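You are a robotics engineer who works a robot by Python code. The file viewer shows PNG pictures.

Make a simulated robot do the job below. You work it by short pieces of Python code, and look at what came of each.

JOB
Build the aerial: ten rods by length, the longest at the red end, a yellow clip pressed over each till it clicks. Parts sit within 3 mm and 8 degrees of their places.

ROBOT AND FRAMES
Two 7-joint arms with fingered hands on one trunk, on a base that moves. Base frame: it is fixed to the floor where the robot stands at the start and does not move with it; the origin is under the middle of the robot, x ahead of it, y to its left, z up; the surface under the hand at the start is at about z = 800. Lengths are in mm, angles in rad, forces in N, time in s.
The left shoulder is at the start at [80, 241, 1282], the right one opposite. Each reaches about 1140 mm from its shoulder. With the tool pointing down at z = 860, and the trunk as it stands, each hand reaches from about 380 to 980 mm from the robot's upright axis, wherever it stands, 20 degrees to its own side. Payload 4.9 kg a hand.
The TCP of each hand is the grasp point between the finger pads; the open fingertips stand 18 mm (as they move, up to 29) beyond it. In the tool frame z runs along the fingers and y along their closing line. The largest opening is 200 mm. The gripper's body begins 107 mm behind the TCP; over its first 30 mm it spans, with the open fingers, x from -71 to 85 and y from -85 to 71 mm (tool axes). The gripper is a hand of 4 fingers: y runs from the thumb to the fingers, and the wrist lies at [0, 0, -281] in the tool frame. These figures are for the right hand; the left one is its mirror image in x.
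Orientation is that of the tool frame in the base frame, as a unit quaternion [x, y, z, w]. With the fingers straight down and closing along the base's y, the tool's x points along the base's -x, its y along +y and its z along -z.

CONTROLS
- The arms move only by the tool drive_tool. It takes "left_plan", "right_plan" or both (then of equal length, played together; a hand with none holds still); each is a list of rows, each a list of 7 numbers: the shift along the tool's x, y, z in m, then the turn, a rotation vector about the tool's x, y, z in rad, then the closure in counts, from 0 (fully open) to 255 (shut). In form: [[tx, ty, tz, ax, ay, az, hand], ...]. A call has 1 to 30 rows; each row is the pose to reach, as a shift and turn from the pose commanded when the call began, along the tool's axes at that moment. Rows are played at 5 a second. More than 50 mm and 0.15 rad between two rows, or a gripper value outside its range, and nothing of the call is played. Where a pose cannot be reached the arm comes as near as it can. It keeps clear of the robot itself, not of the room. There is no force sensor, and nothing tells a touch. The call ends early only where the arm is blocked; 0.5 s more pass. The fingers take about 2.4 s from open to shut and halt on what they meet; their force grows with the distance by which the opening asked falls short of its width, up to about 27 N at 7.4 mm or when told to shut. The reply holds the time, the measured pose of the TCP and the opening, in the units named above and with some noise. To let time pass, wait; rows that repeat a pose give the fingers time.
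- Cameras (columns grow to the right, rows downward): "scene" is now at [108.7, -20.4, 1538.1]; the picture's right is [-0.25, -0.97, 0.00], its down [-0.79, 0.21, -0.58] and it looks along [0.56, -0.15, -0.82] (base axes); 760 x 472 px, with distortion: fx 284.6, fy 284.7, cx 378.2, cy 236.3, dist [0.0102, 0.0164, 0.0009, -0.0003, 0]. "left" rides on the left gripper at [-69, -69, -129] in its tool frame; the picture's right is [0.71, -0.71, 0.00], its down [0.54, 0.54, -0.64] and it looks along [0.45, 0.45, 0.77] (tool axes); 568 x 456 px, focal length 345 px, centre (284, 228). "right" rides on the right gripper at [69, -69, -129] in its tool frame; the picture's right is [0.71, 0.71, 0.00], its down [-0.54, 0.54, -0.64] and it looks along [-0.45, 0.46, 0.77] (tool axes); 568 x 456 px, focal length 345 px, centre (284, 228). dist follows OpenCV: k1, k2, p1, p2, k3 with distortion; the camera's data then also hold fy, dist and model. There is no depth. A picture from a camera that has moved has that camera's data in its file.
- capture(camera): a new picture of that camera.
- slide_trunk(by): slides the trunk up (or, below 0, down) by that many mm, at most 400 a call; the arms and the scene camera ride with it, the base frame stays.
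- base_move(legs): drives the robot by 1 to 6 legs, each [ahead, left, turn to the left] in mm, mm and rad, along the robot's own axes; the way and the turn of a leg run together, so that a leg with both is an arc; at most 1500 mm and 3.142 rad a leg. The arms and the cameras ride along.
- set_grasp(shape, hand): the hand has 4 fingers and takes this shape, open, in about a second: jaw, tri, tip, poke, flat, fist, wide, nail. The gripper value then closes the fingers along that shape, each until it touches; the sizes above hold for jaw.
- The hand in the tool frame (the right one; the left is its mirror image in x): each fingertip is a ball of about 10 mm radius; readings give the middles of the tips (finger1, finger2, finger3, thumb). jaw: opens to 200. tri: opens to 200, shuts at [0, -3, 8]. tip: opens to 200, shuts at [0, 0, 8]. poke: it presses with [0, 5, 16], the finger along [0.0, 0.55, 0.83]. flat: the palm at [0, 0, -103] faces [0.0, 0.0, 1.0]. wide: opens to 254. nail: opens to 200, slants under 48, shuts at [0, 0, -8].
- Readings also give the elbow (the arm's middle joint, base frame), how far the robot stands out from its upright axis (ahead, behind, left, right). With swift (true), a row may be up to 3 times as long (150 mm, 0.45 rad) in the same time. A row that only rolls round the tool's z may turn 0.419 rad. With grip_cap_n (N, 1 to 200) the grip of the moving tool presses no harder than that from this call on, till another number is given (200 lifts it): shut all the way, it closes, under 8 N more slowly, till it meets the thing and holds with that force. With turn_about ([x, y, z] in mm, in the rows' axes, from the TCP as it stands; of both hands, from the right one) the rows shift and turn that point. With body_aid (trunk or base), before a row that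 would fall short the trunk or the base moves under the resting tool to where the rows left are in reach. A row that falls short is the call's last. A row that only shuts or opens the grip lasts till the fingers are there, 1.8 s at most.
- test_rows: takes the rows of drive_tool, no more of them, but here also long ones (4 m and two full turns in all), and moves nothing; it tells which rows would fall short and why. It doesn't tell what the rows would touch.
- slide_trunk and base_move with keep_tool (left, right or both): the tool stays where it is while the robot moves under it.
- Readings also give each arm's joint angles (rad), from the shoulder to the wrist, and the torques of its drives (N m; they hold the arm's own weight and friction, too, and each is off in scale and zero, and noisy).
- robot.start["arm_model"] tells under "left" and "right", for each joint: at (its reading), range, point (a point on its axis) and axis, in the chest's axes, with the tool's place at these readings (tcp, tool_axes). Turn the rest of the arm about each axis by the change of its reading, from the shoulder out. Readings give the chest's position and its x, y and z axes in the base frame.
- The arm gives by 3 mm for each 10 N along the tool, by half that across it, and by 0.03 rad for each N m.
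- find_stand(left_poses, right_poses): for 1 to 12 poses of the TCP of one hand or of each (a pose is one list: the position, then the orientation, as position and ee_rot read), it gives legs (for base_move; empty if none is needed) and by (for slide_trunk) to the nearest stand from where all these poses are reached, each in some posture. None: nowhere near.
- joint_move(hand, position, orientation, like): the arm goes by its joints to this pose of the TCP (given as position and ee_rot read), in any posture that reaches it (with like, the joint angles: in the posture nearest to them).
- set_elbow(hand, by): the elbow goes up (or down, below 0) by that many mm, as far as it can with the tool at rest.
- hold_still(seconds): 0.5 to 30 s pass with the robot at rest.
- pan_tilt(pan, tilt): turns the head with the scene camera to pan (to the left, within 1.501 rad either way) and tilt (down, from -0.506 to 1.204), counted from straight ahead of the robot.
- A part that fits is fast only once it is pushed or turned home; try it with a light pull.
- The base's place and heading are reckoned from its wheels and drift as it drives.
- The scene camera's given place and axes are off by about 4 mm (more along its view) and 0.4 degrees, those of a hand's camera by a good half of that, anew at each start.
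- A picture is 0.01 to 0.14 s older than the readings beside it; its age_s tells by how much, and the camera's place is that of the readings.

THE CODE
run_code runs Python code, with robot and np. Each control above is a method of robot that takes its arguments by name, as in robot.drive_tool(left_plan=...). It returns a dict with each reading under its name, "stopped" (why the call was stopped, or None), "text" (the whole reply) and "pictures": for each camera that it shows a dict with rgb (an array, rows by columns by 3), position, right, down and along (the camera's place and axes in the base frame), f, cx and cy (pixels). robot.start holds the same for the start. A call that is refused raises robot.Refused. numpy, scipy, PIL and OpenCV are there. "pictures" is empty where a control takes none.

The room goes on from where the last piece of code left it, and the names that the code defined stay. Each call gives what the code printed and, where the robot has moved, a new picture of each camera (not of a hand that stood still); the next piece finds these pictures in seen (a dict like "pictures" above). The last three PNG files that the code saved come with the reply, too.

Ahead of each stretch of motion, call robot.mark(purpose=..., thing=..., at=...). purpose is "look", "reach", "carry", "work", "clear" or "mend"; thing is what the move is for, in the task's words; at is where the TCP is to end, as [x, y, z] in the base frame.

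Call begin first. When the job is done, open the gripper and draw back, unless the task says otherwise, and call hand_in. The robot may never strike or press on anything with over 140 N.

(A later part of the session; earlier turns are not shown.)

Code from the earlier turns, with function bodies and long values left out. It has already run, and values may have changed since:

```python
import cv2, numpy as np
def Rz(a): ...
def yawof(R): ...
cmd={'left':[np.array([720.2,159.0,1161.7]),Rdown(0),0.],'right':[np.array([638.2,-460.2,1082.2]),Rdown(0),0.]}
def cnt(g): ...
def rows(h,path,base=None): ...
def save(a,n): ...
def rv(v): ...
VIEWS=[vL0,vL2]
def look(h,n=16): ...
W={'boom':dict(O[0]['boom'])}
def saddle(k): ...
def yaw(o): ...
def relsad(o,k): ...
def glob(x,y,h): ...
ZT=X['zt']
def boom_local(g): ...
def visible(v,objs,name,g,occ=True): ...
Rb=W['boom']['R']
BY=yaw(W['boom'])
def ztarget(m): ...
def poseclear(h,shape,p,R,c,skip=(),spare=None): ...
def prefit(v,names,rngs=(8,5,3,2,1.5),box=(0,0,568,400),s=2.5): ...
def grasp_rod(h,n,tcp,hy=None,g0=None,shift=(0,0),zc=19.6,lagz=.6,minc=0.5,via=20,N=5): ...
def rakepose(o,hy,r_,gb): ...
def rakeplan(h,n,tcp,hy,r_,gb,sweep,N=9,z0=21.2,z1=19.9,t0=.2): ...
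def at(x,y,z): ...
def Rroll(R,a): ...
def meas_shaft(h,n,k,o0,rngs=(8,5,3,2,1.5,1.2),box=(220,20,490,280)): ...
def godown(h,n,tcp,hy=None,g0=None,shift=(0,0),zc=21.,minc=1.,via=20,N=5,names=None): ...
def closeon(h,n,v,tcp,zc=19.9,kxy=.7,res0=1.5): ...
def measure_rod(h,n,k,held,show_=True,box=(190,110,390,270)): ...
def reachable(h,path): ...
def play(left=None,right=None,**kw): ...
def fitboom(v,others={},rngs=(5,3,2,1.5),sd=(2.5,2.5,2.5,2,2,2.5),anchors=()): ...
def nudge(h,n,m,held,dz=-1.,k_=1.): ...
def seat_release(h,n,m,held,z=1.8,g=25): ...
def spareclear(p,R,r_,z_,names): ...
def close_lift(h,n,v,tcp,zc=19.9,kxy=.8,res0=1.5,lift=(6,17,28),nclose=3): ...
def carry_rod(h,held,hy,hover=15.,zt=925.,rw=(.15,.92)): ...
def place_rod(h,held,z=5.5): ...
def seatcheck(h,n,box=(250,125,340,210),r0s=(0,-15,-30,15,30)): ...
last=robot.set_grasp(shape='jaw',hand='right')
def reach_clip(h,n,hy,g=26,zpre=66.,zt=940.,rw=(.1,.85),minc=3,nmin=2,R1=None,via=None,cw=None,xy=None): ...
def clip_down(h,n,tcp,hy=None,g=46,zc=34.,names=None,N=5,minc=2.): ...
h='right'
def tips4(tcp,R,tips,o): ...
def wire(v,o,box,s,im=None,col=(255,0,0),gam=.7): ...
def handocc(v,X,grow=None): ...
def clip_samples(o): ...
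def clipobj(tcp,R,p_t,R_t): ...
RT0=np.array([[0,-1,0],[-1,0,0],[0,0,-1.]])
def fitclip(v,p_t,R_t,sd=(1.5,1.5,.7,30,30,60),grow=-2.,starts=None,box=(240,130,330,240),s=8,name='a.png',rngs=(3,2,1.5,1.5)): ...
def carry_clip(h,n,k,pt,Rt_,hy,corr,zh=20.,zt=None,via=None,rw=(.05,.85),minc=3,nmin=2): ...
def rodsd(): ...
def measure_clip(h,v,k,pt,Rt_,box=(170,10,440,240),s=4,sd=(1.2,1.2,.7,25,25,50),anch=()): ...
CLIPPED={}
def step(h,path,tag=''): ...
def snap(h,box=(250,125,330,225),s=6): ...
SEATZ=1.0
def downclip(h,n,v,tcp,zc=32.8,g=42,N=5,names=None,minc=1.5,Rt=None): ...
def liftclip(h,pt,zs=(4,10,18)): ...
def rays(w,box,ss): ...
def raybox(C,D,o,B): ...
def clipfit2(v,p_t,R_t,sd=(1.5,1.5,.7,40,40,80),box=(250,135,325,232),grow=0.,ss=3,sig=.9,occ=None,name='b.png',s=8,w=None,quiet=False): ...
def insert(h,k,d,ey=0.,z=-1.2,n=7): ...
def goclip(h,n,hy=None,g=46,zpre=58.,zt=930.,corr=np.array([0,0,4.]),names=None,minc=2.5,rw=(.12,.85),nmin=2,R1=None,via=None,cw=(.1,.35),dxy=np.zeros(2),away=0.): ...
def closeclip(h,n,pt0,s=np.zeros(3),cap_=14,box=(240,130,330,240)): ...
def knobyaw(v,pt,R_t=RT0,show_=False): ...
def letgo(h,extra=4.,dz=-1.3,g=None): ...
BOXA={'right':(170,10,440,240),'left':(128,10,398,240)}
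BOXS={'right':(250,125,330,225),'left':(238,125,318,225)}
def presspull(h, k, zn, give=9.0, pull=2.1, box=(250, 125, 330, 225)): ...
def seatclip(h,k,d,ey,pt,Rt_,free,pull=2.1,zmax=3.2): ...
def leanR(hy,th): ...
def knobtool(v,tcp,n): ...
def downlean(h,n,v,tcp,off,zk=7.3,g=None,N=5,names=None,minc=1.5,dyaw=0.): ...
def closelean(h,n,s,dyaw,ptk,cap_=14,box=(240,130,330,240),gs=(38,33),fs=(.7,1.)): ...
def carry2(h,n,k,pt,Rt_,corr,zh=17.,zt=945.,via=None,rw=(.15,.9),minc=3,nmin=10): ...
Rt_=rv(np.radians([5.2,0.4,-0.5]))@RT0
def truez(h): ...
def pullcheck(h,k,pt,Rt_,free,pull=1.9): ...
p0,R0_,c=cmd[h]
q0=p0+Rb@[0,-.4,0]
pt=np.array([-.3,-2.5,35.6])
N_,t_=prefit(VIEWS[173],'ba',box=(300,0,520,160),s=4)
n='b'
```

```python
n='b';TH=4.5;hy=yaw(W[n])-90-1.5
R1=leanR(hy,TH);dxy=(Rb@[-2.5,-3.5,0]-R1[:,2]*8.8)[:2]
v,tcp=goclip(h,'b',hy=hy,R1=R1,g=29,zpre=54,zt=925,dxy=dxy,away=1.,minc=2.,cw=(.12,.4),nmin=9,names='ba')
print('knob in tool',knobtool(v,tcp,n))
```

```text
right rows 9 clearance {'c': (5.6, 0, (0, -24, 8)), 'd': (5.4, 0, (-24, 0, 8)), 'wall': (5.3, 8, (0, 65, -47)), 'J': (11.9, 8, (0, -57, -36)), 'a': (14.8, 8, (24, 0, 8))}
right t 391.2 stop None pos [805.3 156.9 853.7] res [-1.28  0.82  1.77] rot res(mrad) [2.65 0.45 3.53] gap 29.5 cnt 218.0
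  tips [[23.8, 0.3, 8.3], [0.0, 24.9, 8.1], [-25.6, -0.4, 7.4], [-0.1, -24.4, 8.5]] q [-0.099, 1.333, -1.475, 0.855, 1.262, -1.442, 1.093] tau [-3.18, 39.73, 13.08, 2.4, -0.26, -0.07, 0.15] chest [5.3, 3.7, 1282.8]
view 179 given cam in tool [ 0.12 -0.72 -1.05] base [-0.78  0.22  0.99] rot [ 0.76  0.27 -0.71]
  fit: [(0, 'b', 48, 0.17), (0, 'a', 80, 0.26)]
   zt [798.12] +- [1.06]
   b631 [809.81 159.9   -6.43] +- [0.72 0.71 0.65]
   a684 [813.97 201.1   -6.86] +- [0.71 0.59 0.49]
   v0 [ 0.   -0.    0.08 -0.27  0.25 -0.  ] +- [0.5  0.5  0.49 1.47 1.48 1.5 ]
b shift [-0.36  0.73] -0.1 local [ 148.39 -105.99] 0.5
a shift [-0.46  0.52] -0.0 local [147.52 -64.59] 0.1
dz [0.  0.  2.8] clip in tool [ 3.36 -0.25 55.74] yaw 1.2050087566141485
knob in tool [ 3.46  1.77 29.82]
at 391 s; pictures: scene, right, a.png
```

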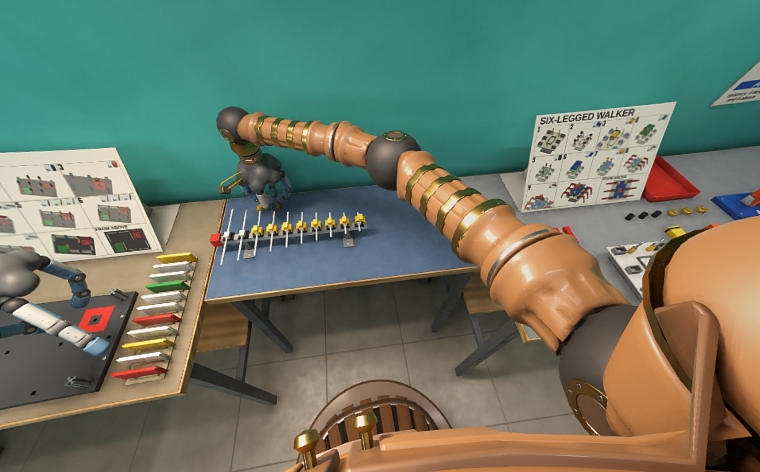

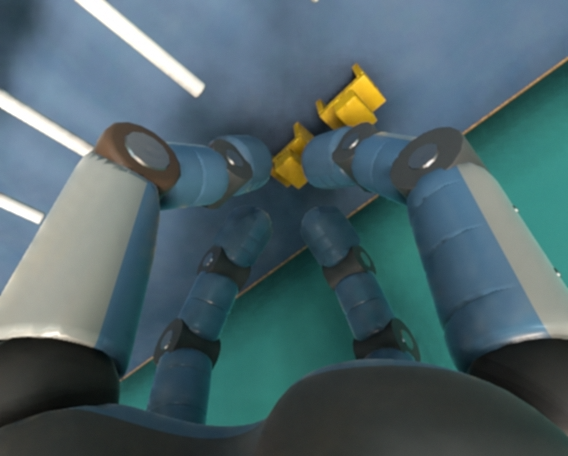

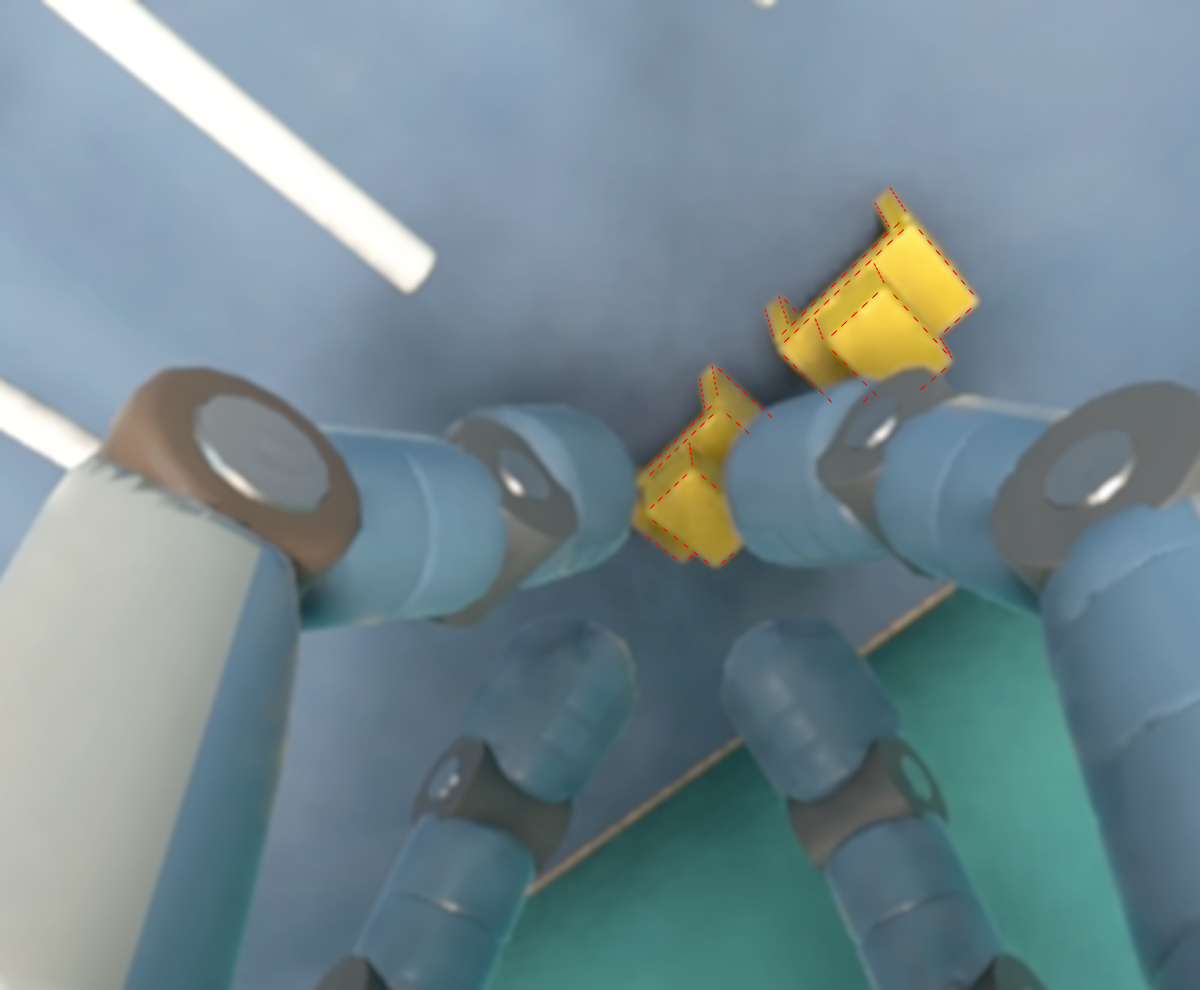

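```python
v,tcp=downlean(h,'b',v,tcp,np.array([4.2,1.4]),names='ba',dyaw=-1.3,zk=10.3,minc=1.)
```

```text
right rows 5 clearance {'wall': (5.6, 4, (0, 65, -47)), 'E': (11.2, 4, (0, -61, -41)), 'J': (5.7, 4, (0, -65, -47)), 'a': (1.6, 4, (31, 0, 0)), 'b': (3.1, 4, (24, 0, 8))}
right t 392.5 stop None pos [809.2 156.6 834.4] res [1.5  0.49 1.96] rot res(mrad) [2.65 0.45 5.19] gap 29.5 cnt 218.0
  tips [[23.8, 0.3, 8.3], [0.0, 24.9, 8.1], [-25.6, -0.4, 7.4], [-0.1, -24.4, 8.5]] q [-0.112, 1.326, -1.506, 0.822, 1.279, -1.405, 1.082] tau [-2.58, 40.21, 13.88, 2.22, -0.3, -0.13, 0.1] chest [5.3, 4.2, 1283.0]
view 180 given cam in tool [-0.16 -1.95 -2.95] base [-2.18  0.12  2.79] rot [ 1.01 -1.29  0.01]
  fit: [(0, 'b', 54, 0.12), (0, 'a', 70, 0.19)]
   zt [796.93] +- [0.93]
   b691 [812.39 159.49  -7.11] +- [0.69 0.69 0.63]
   a600 [816.56 201.29  -5.9 ] +- [0.68 0.57 0.54]
   v0 [-0.01  0.    0.11 -0.17  0.08 -0.01] +- [0.5  0.5  0.49 1.48 1.48 1.5 ]
b shift [ 2.58 -0.41] -0.7 local [ 151.   -106.08] -0.2
a shift [2.59 0.19] 1.0 local [150.07 -64.09] 1.0
dz [0. 0. 4.] knob in tool [ 3.25  1.88 11.67] yaw 0.5315287924930487 height by the first dz 36.275946880553306
at 393 s; pictures: scene, right, a.png
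```

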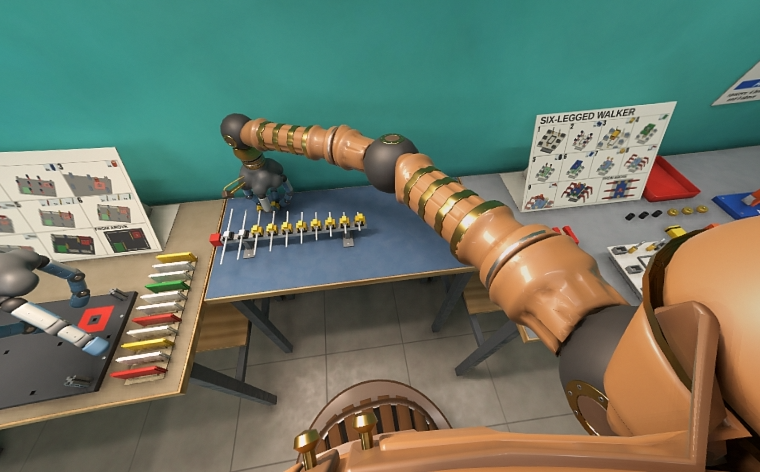

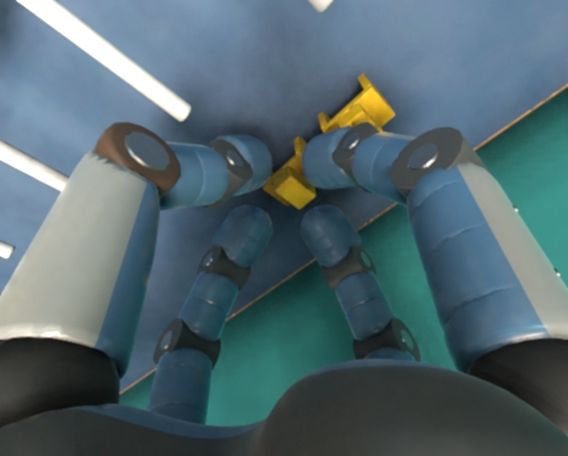

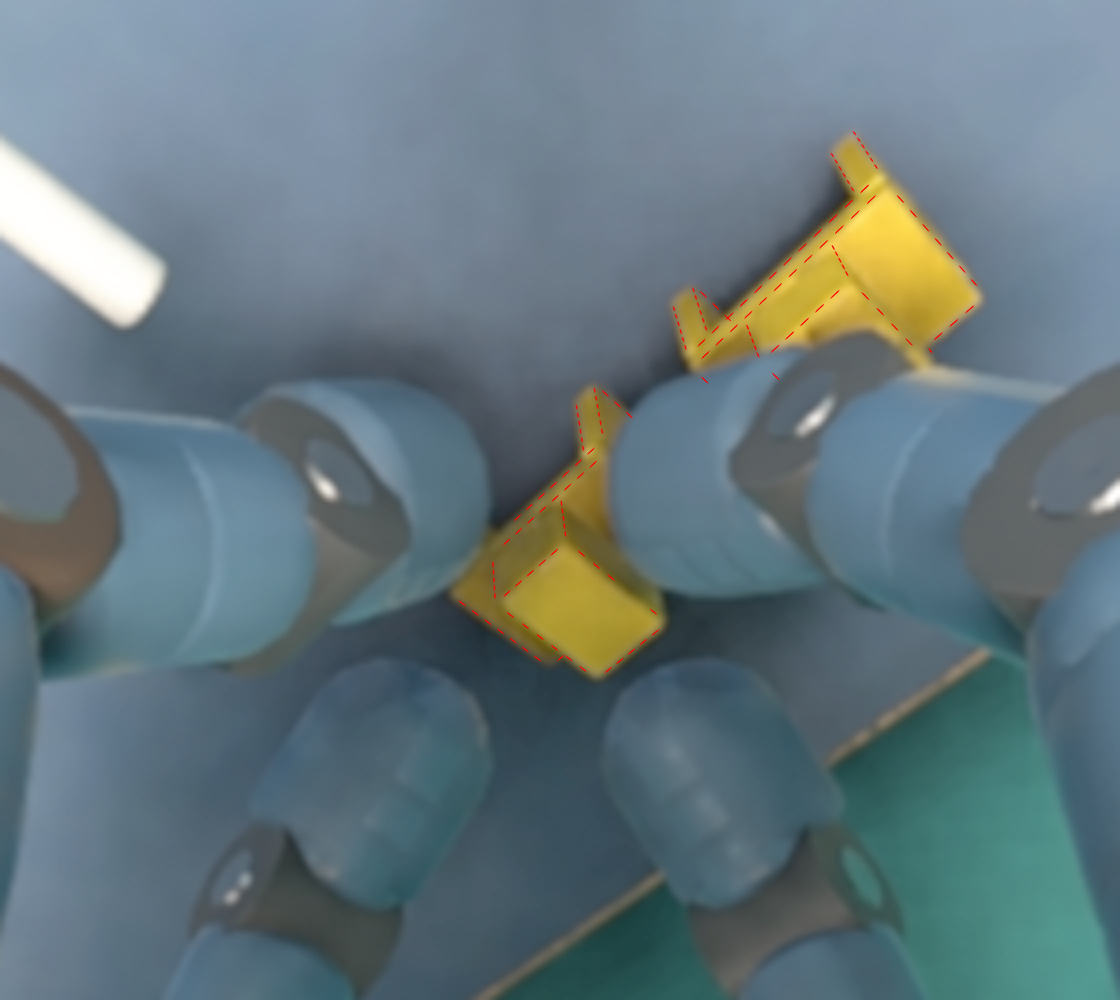

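```python
v,pt,Rt2,Rtl=closelean(h,'b',np.array([4.3,.8,2.8]),.9,[-1.,.6,8.3],gs=(25.3,21.7),fs=(.6,1.));knobyaw(v,pt,Rtl);
```

```text
right t 393.7 stop None pos [809.  161.9 833.6] res [-0.3   1.66  3.89] rot res(mrad) [ 3.81  1.81 -2.01] gap 24.7 cnt 237.1
  tips [[15.9, -0.8, 4.7], [-0.1, 14.6, 5.0], [-17.4, 0.7, 6.1], [0.7, -17.1, 4.3]] q [-0.131, 1.325, -1.503, 0.789, 1.281, -1.4, 1.059] tau [-2.82, 39.75, 13.02, 0.97, -0.12, -0.27, 0.17] chest [5.1, 4.3, 1283.0]
view 181 given cam in tool [-1.09 -1.88  0.25] base [-1.97 -0.85 -0.39] rot [-1.82 -1.3   1.31]
prior foot in tool [-1.12 -1.38 34.22] lean [ 4.37 -0.27  0.01]
  clip fit 33 0.15 in tool [-2.06 -1.01 34.07] rot(deg, tool) [ 4.15 -0.12 -0.91] sd [ 0.37  0.51  0.65 16.65 13.41 21.04] others [(33, 0.15, np.float64(0.0)), (33, 0.15, np.float64(0.0)), (33, 0.15, np.float64(0.0)), (28, 0.17, np.float64(0.3))]
  knob yaw (deg, rms, n, offset px) [(3.9, 0.08, 14.0, 1.41), (1.0, 0.1, 12.0, 0.2)]
at 394 s; pictures: scene, right, a.png
```

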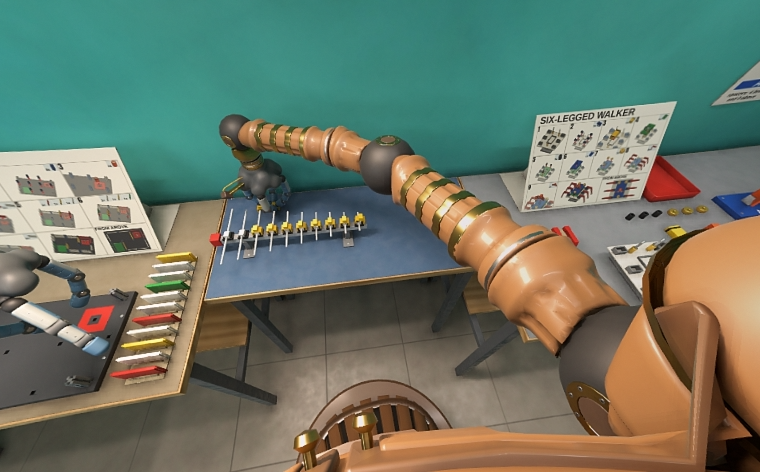

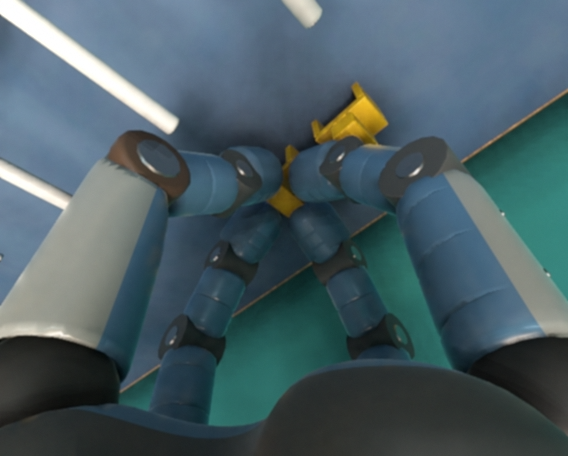

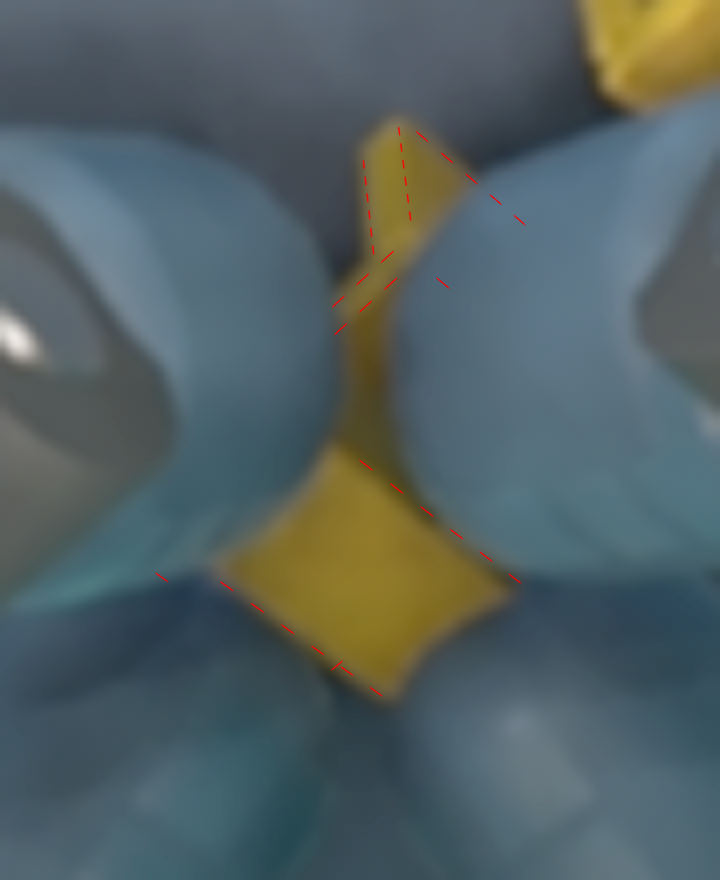

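```python
p0,R0_,c0_=cmd[h]
robot.mark(purpose='carry',thing='yellow clip',at=list(map(float,p0+[0,0,12])))
play(right=[[p0+[0,0,z]+Rb@[-z*.1,-z*.05,0],R0_,c0_] for z in (2.5,6,12)]);v=look(h,24)
pt,Rt2=fitclip(v,pt,Rtl,sd=(1.5,1.5,1.2,50,50,60));knobyaw(v,pt,Rtl);
```

```text
right t 394.6 stop None pos [807.9 159.1 844. ] res [-0.13 -0.69  2.29] rot res(mrad) [ 3.87  1.86 -3.33] gap 24.7 cnt 237.1
  tips [[15.9, -0.8, 4.7], [-0.1, 14.6, 5.0], [-17.4, 0.7, 6.1], [0.7, -17.1, 4.3]] q [-0.117, 1.335, -1.496, 0.819, 1.279, -1.417, 1.073] tau [-3.45, 39.11, 13.99, 1.05, 0.01, -0.18, 0.15] chest [5.2, 4.1, 1283.0]
view 182 given cam in tool [ 0.33 -0.3  -0.32] base [-0.28  0.37  0.3 ] rot [ 0.4  -2.28  0.32]
  clip fit 31 0.18 in tool [-1.97 -1.48 34.43] rot(deg, tool) [ 4.9   0.56 -0.24] sd [ 0.49  0.73  1.02 26.77 16.12 21.64] others [(31, 0.19, np.float64(0.0)), (31, 0.19, np.float64(0.0)), (30, 0.18, np.float64(0.4)), (30, 0.18, np.float64(0.4))]
  knob yaw (deg, rms, n, offset px) [(5.6, 0.11, 12.0, 2.0), (0.4, 0.09, 12.0, 0.78)]
at 395 s; pictures: scene, right, a.png
```

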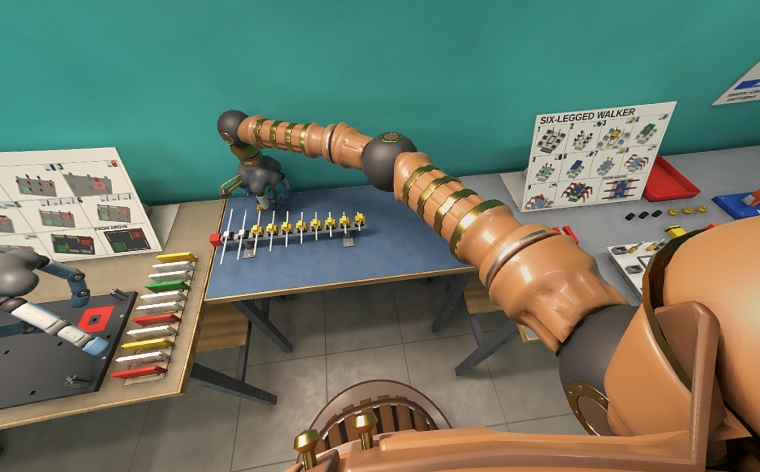

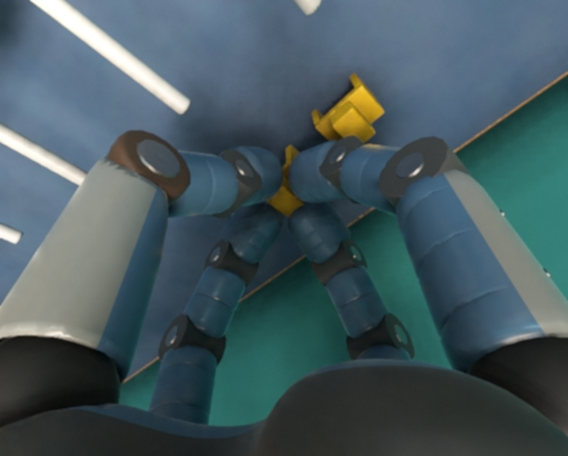

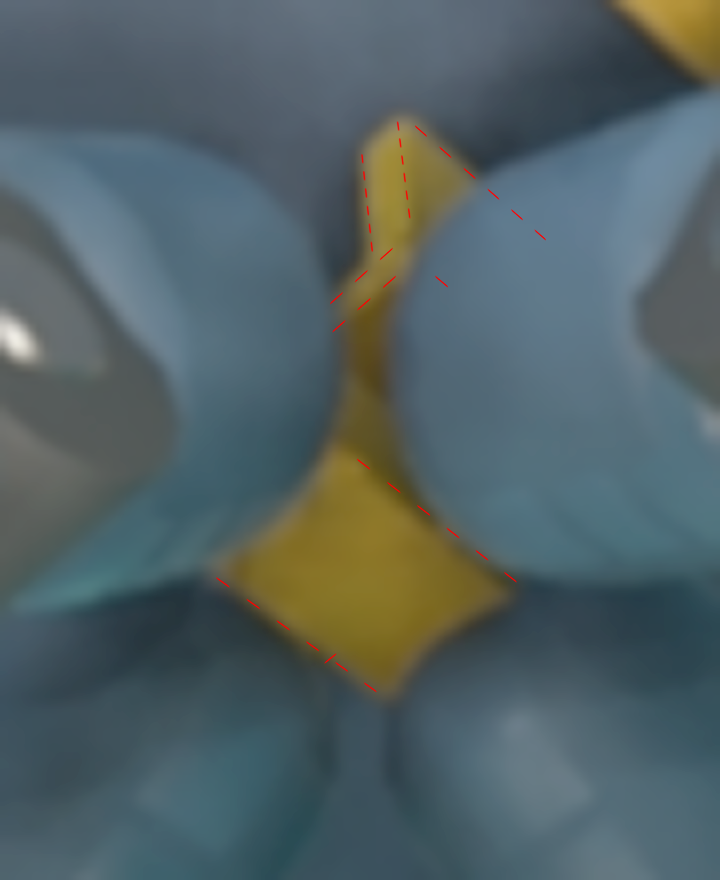

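```python
pt=np.array([-2.25,-1.2,34.3]);Rt_=rv(np.radians([4.4,0.,0.]))@RT0
v=carry2(h,'b',2,pt,Rt_,np.array([-1.5,1.8,6.4]),zh=17.5)
w,pt2,Rt2,d,e=measure_clip(h,v,2,pt,Rt_);knobyaw(v,pt2,Rt_);FREE=w['tcp'][0][2]-cmd[h][0][2];print(FREE)
```

```text
right rows 10 clearance {'wall': (11.2, 0, (0, 58, -46)), 'E': (14.2, 0, (0, -54, -41)), 'a': (14.6, 0, (17, 0, 8)), 'A': (4.9, 9, (9, -8, 31)), 'c': (12.6, 9, (-14, 5, 32)), 'boom': (11.2, 9, (9, 5, 32))}
right t 397.0 stop None pos [669.4 242.1 913.7] res [-1.2   0.15  1.6 ] rot res(mrad) [ 3.23 -1.32 -1.7 ] gap 24.7 cnt 237.2
  tips [[15.9, -0.8, 4.7], [-0.1, 14.6, 5.0], [-17.4, 0.7, 6.1], [0.7, -17.1, 4.3]] q [-0.103, 1.388, -1.496, 1.253, 1.293, -1.569, 1.473] tau [-2.35, 35.34, 17.66, 1.85, -0.04, -0.22, 0.05] chest [4.2, 3.3, 1279.7]
view 183 given cam in tool [-1.53  1.11 -2.74] base [ 0.69 -1.64  2.81] rot [-0.58 -0.06 -0.93]
  boom fit 88 0.09 correction [-0.23  1.79  4.93  0.03 -0.47 -0.21] others [(88, np.float64(0.0)), (88, np.float64(0.0)), (88, np.float64(0.0)), (88, np.float64(0.0)), (54, np.float64(2.7))]
  clip fit 31 0.23 in tool [-1.53 -0.9  34.29] rot(deg, tool) [ 4.31  0.94 -1.71] sd [ 0.39  0.61  0.65 19.81 14.51 24.8 ] others [(31, 0.23, np.float64(0.0)), (31, 0.23, np.float64(0.0)), (31, 0.23, np.float64(0.0)), (31, 0.23, np.float64(0.0))]
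clip rel saddle [ 0.39  0.99 17.65] [ 1.63  0.19 -1.07]
by the prior grip [ 0.09  0.27 17.62] [-0.11  0.08 -0.2 ]
  knob yaw (deg, rms, n, offset px) [(7.9, 0.13, 13.0, 2.19), (3.5, 0.25, 8.0, 1.28)]
6.527007264274857
at 397 s; pictures: scene, right, b.png, a.png
```

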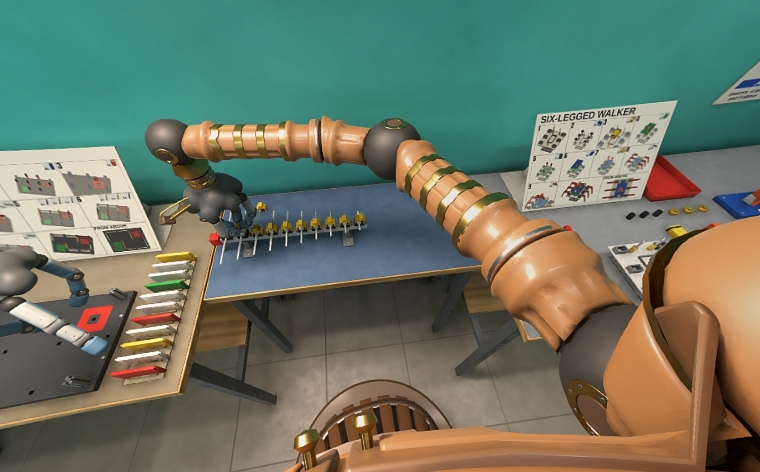

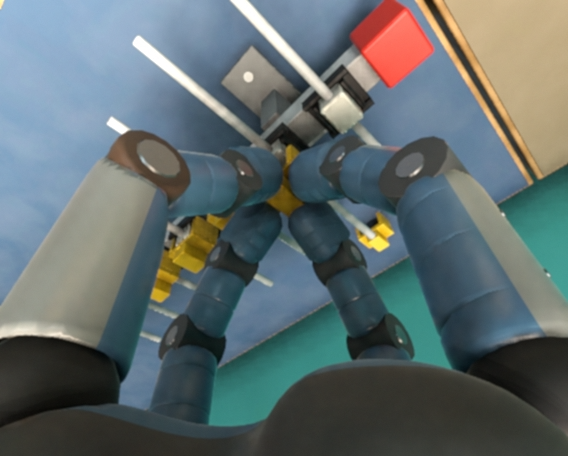

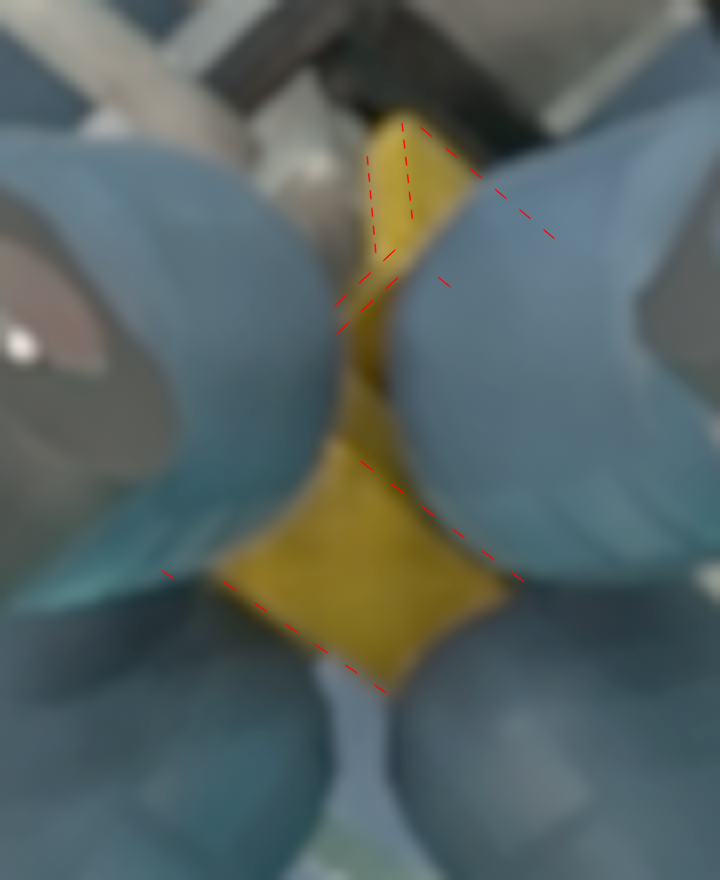

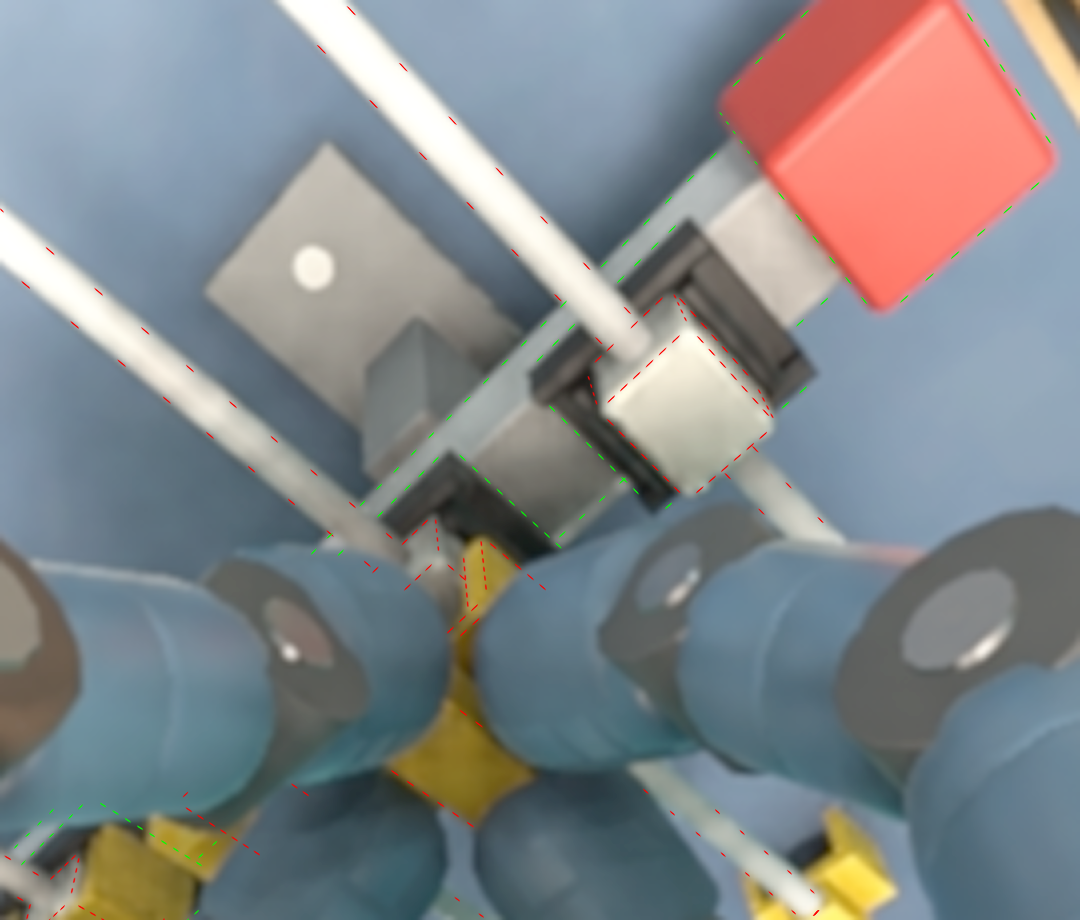

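```python
def seatclip2(h,k,d,ey,pt,Rt_,free,zmax=3.6,give=10.):
    v=insert(h,k,np.array(d),ey=ey)
    w,pt2,Rt2,d,e=measure_clip(h,v,k,pt,Rt_,sd=(1.2,1.2,1.5,30,30,50),box=BOXA[h]);z1=w['tcp'][0][2]
    print('light push: tcp over saddle',round(z1-saddle(k)[2],2))
    if relsad(clipobj(*w['tcp'],pt,Rt_),k)[0][2]>zmax:print('NOT DOWN');return v
    p0,R0_,c=cmd[h];robot.mark(purpose='work',thing='yellow clip',at=list(map(float,saddle(k)+[0,0,35.])))
    step(h,[[np.r_[p0[:2],z],R0_,c] for z in np.linspace(p0[2],z1-free-give,4)[1:]],'press')
    return pullcheck(h,k,pt,Rt_,free+.3)
v=seatclip2(h,2,[.6,.55,17.5],.3,pt,Rt_,6.5)
```

```text
right t 398.6 stop None pos [670.9 240.1 898.6] res [ 0.96 -1.37  5.2 ] rot res(mrad) [ 6.05 -1.51  3.64] gap 24.9 cnt 237.2
  tips [[15.9, -0.8, 4.7], [-0.1, 14.6, 5.0], [-17.4, 0.7, 6.1], [0.7, -17.1, 4.3]] q [-0.105, 1.365, -1.501, 1.246, 1.274, -1.553, 1.468] tau [-3.32, 31.48, 14.45, 0.51, 0.17, -0.31, 0.04] chest [4.0, 3.3, 1279.8]
view 184 given cam in tool [ 1.99 -1.96 -1.05] base [-1.78  2.22  0.91] rot [-3.43 -0.06 -1.64]
  boom fit 91 0.09 correction [-2.29  3.56  4.1  -0.55 -0.35  0.91] others [(91, np.float64(0.0)), (62, np.float64(3.2)), (62, np.float64(3.2)), (62, np.float64(2.6)), (15, np.float64(5.7))]
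  clip fit 30 0.18 in tool [-1.79 -1.19 34.3 ] rot(deg, tool) [ 5.27  0.16 -1.67] sd [ 0.53  0.71  1.14 22.31 16.76 25.28] others [(30, 0.18, np.float64(0.0)), (30, 0.19, np.float64(0.1)), (30, 0.19, np.float64(0.1)), (30, 0.2, np.float64(0.2))]
clip rel saddle [-0.43  0.5   1.7 ] [ 1.64 -0.8  -0.43]
by the prior grip [-0.44  0.05  1.69] [-0.04  0.07 -0.33]
light push: tcp over saddle 35.99
press t 399.4 cmd z 886.2 pos [671.3 240.2 898.3] res [ 1.36 -1.27 12.1 ] tau [-4.58 23.37  9.71  0.43] tips [4.7 5.  5.5 4.3] [15.92 14.6  17.8  17.11]
pressed: tcp over saddle 35.66 give 9.4
pull  t 400.4 cmd z 897.8 pos [671.  240.  898.8] res [ 1.06 -1.47  1.03] tau [-2.31 38.15 18.35  2.7 ] tips [6.  4.6 6.6 4.3] [16.61 16.   16.51 17.11]
view 186 given cam in tool [ 1.83 -1.79 -1.14] base [-1.64  2.05  1.01] rot [-3.69  2.39  1.15]
  boom fit 91 0.11 correction [-2.44  3.63  4.03 -1.08 -0.17  3.  ] others [(91, np.float64(0.0)), (62, np.float64(2.7)), (61, np.float64(3.2)), (61, np.float64(3.2)), (13, np.float64(7.0))]
  clip fit 32 0.16 in tool [-1.68 -0.99 34.34] rot(deg, tool) [ 5.58  0.01 -1.98] sd [ 0.54  0.71  1.14 21.87 16.68 25.15] others [(32, 0.16, np.float64(0.0)), (32, 0.17, np.float64(0.1)), (33, 0.2, np.float64(0.2)), (29, 0.18, np.float64(0.9))]
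clip rel saddle [-0.23  0.51  1.81] [ 1.9  -1.03 -0.17]
by the prior grip [-0.44 -0.05  1.83] [-0.08  0.14 -0.23]
true rise of the hand from press to pull 0.47 give in the pull 1.73
at 400 s; pictures: scene, right, c.png, b.png, a.png
```

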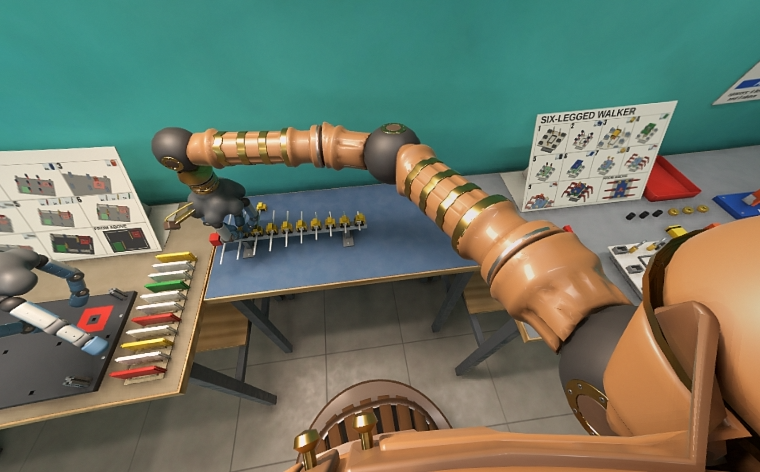

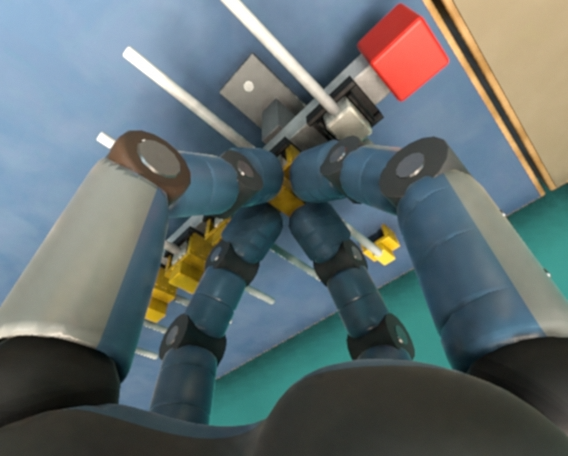

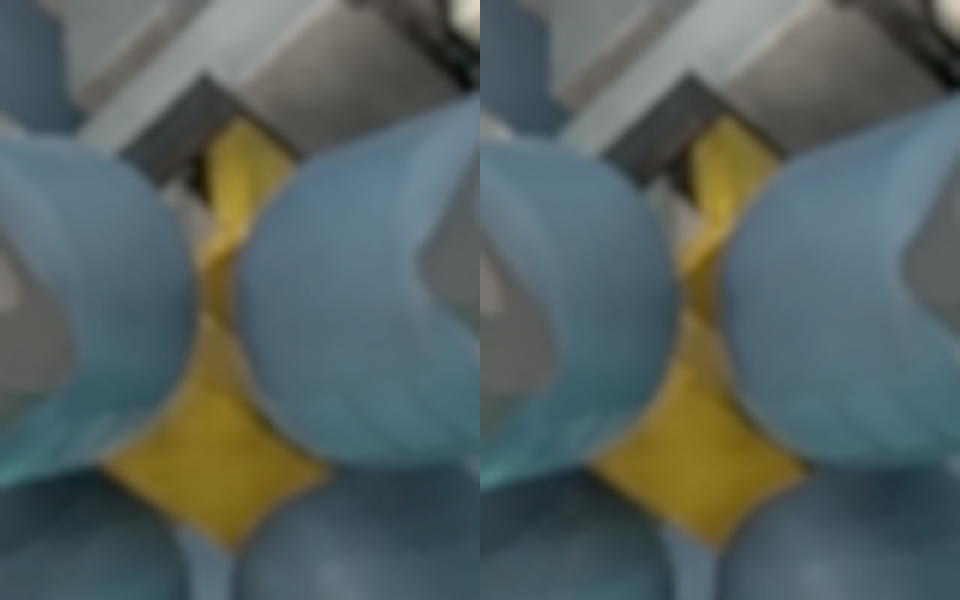

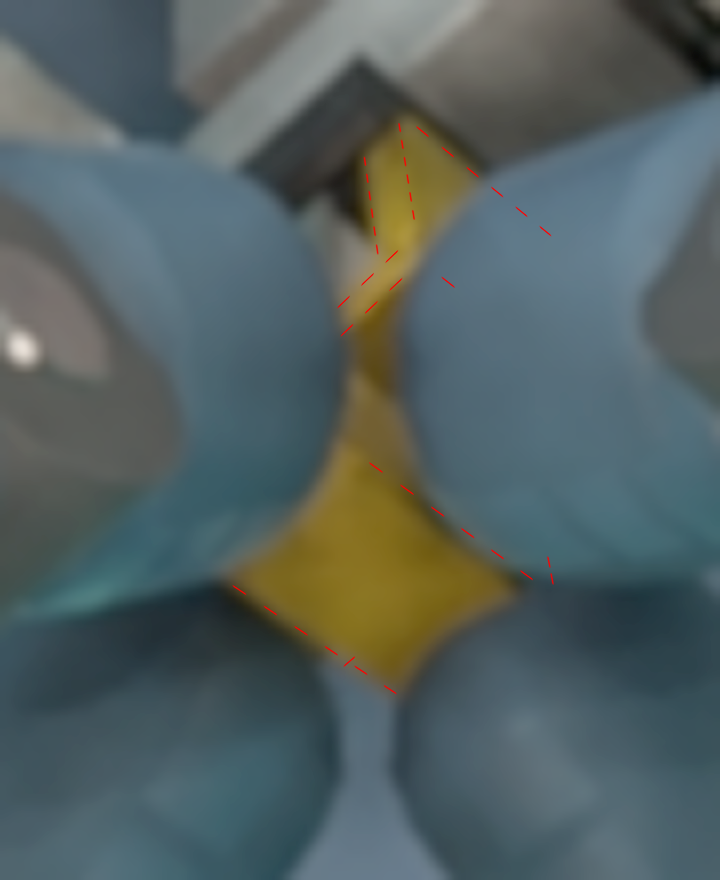

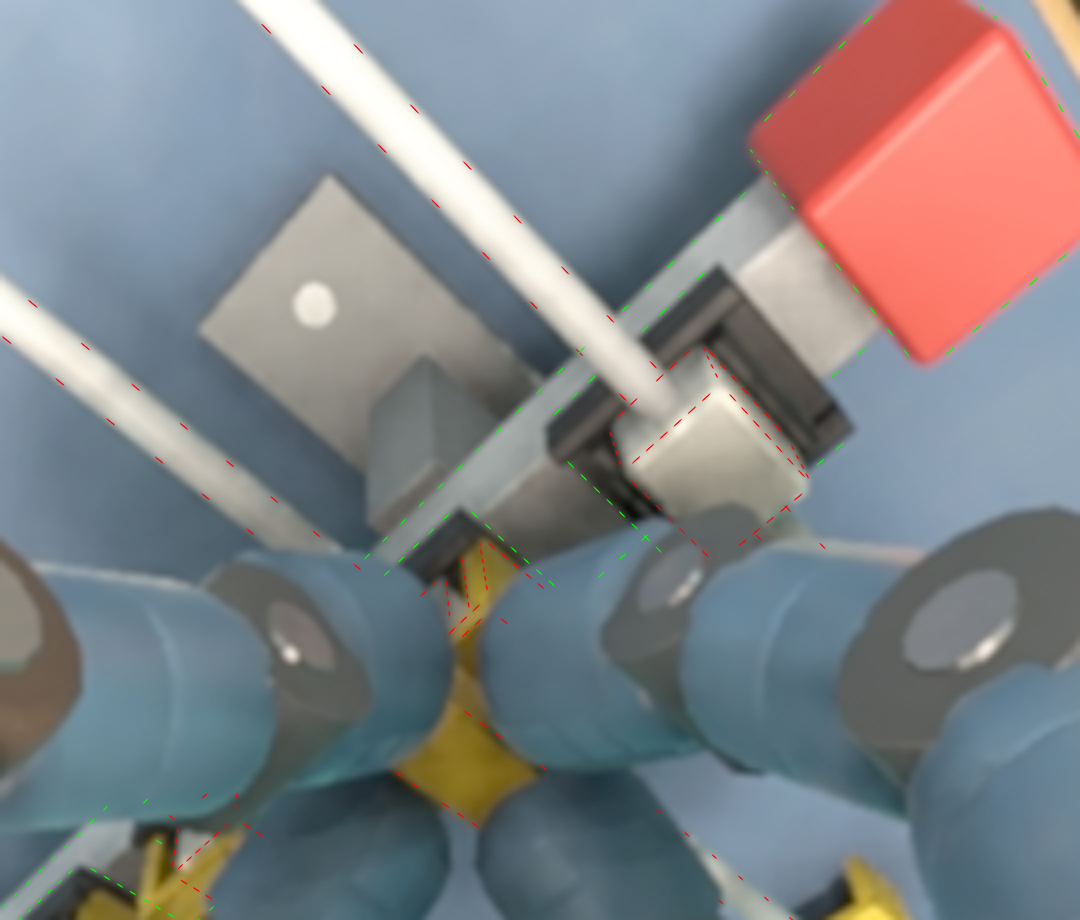

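```python
W['b']=dict(W['b'],p=saddle(2)+[0,0,SEATZ],R=Rb.copy());CLIPPED[2]='b'
rr=letgo(h,g=33,dz=-.3)
save(snap(h,(220,100,360,250),6),'c.png')
z,v,w=truez(h);print('free hand over saddle',z-saddle(2)[2],'true-cmd',z-cmd[h][0][2])
n='a'
for TH in (5,6.5):
    R=leanR(yaw(W[n])-90,TH);p=W[n]['p']+[0,0,26]-R[:,2]*8.3
    print(TH,[(g,o_,poseclear(h,'jaw',p+Rb@[*o_,0],R,cnt(g))) for g,o_ in ((33,(-2.5,0)),(26,(0,0)))])
    print(robot.test_rows(right_plan=rows(h,[[p+[0,0,100],R,cmd[h][2]],[p,R,cmd[h][2]],[p+[8,3,-3],R,cmd[h][2]]]))['text'][:250])
```

```text
right t 401.9 stop None pos [669.7 241.3 900.8] res [-0.24 -0.17  3.33] rot res(mrad) [ 4.66 -2.84  0.77] gap 33.8 cnt 212.9
  tips [[22.6, 0.2, 6.1], [0.1, 21.8, 6.3], [-22.5, -0.1, 5.3], [0.2, -22.2, 6.6]] q [-0.105, 1.37, -1.508, 1.25, 1.281, -1.552, 1.473] tau [-2.88, 37.23, 16.3, 1.55, -0.08, -0.49, 0.02] chest [4.5, 3.5, 1280.3]
tip radii [22.6 21.8 22.5 22.2]
free hand over saddle 37.820069245321974 true-cmd 7.063455230668865
5 [(33, (-2.5, 0), {'wall': 2.9, 'A': 10.1, 'E': 5.6, 'a': 5.1}), (26, (0, 0), {'wall': 3.3, 'A': 10.1, 'E': 5.9, 'a': 2.9})]
every row is in reach
right fingertips at the last pose, as now bent (base frame): [[827.0, 228.0, 828.0], [846.0, 202.0, 831.0], [822.0, 183.0, 829.0], [801.0, 207.0, 827.0]]
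6.5 [(33, (-2.5, 0), {'wall': 4.6, 'A': 10.2, 'E': 5.6, 'a': 5.2}), (26, (0, 0), {'wall': 4.9, 'A': 10.1, 'E': 5.7, 'a': 2.9})]
every row is in reach
right fingertips at the last pose, as now bent (base frame): [[827.0, 228.0, 828.0], [846.0, 202.0, 831.0], [822.0, 183.0, 829.0], [801.0, 207.0, 826.0]]
at 402 s; pictures: scene, right, c.png
```

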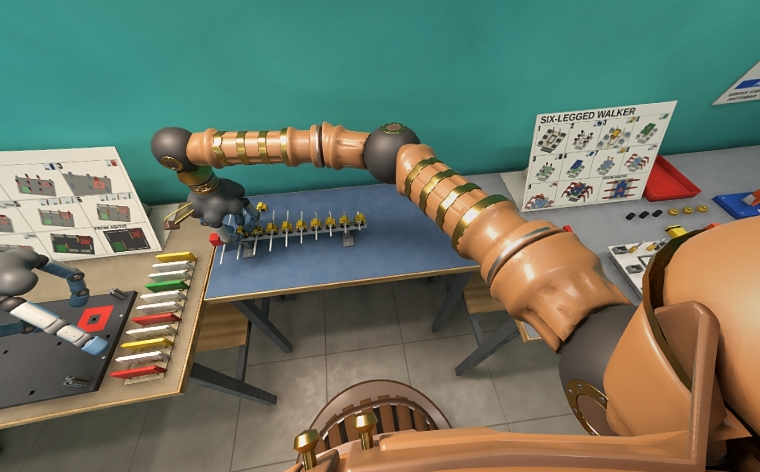

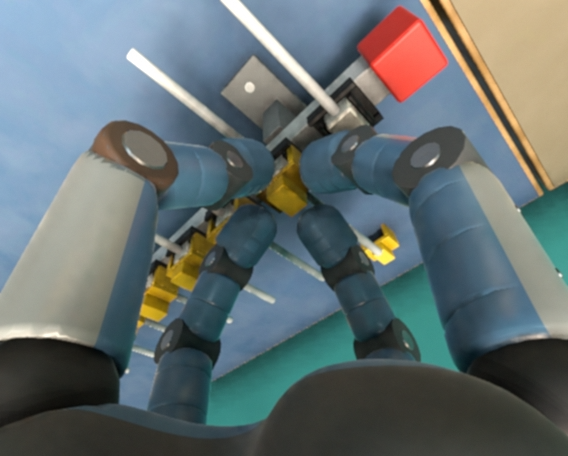

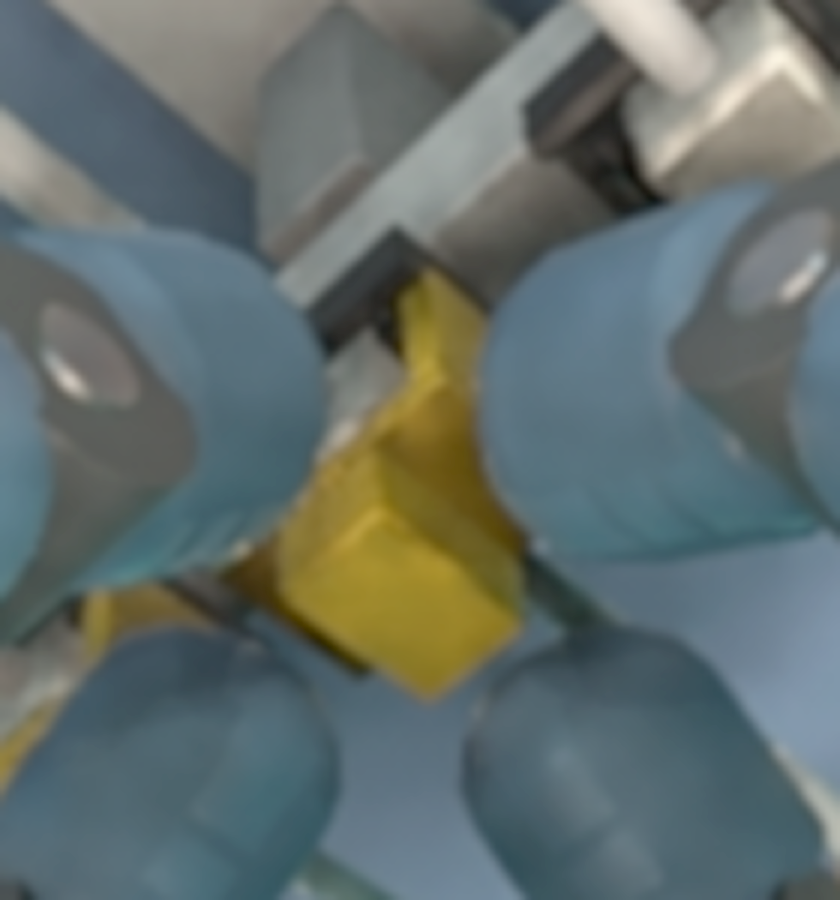

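```python
n='a';TH=6.;W[n]=dict(W[n],p=np.r_[glob(149,-64.3,0)[:2],ZT],R=Rz(BY+.3));hy=yaw(W[n])-90
R1=leanR(hy,TH);dxy=(Rb@[-5.5,0,0]-R1[:,2]*8.3)[:2]
v,tcp=goclip(h,'a',hy=hy,R1=R1,g=38,zpre=54,zt=925,dxy=dxy,away=1.5,minc=2.,cw=(.12,.3),nmin=9,names='a')
print('knob in tool',knobtool(v,tcp,n))
```

```text
right rows 9 clearance {'C': (14.1, 0, (26, 0, 7)), 'b': (8.0, 1, (0, -27, 8)), 'c': (4.2, 0, (-26, 0, 7)), 'A': (9.4, 8, (0, -53, -25)), 'wall': (6.1, 8, (0, 69, -47)), 'E': (7.2, 8, (0, -57, -30))}
right t 404.6 stop None pos [809.8 201.8 855.6] res [ 0.65 -0.18  3.67] rot res(mrad) [ 1.28  5.4  -0.06] gap 38.8 cnt 206.6
  tips [[29.1, -0.3, 8.2], [0.1, 29.7, 8.1], [-28.3, 0.4, 7.5], [-0.1, -29.5, 8.5]] q [-0.232, 1.37, -1.506, 0.686, 1.306, -1.401, 1.051] tau [-3.18, 41.19, 12.41, 1.19, -0.33, -0.09, 0.04] chest [4.8, 3.2, 1277.5]
view 188 given cam in tool [-0.09 -1.17  0.63] base [-1.11  0.04 -0.74] rot [0.15 0.33 0.01]
  fit: [(0, 'a', 65, 0.15)]
   zt [799.31] +- [1.7]
   a533 [814.95 200.42  -6.95] +- [0.99 0.95 0.67]
   v0 [ 0.    0.    0.05 -0.08 -0.05  0.  ] +- [0.5  0.5  0.5  1.48 1.49 1.5 ]
a shift [-0.51 -0.79] -0.3 local [148.59 -65.14] -0.0
dz [0.   0.   1.62] clip in tool [-0.78 -0.32 56.54] yaw -0.2963777477153826
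knob in tool [-0.77  2.25 30.67]
at 405 s; pictures: scene, right, a.png
```

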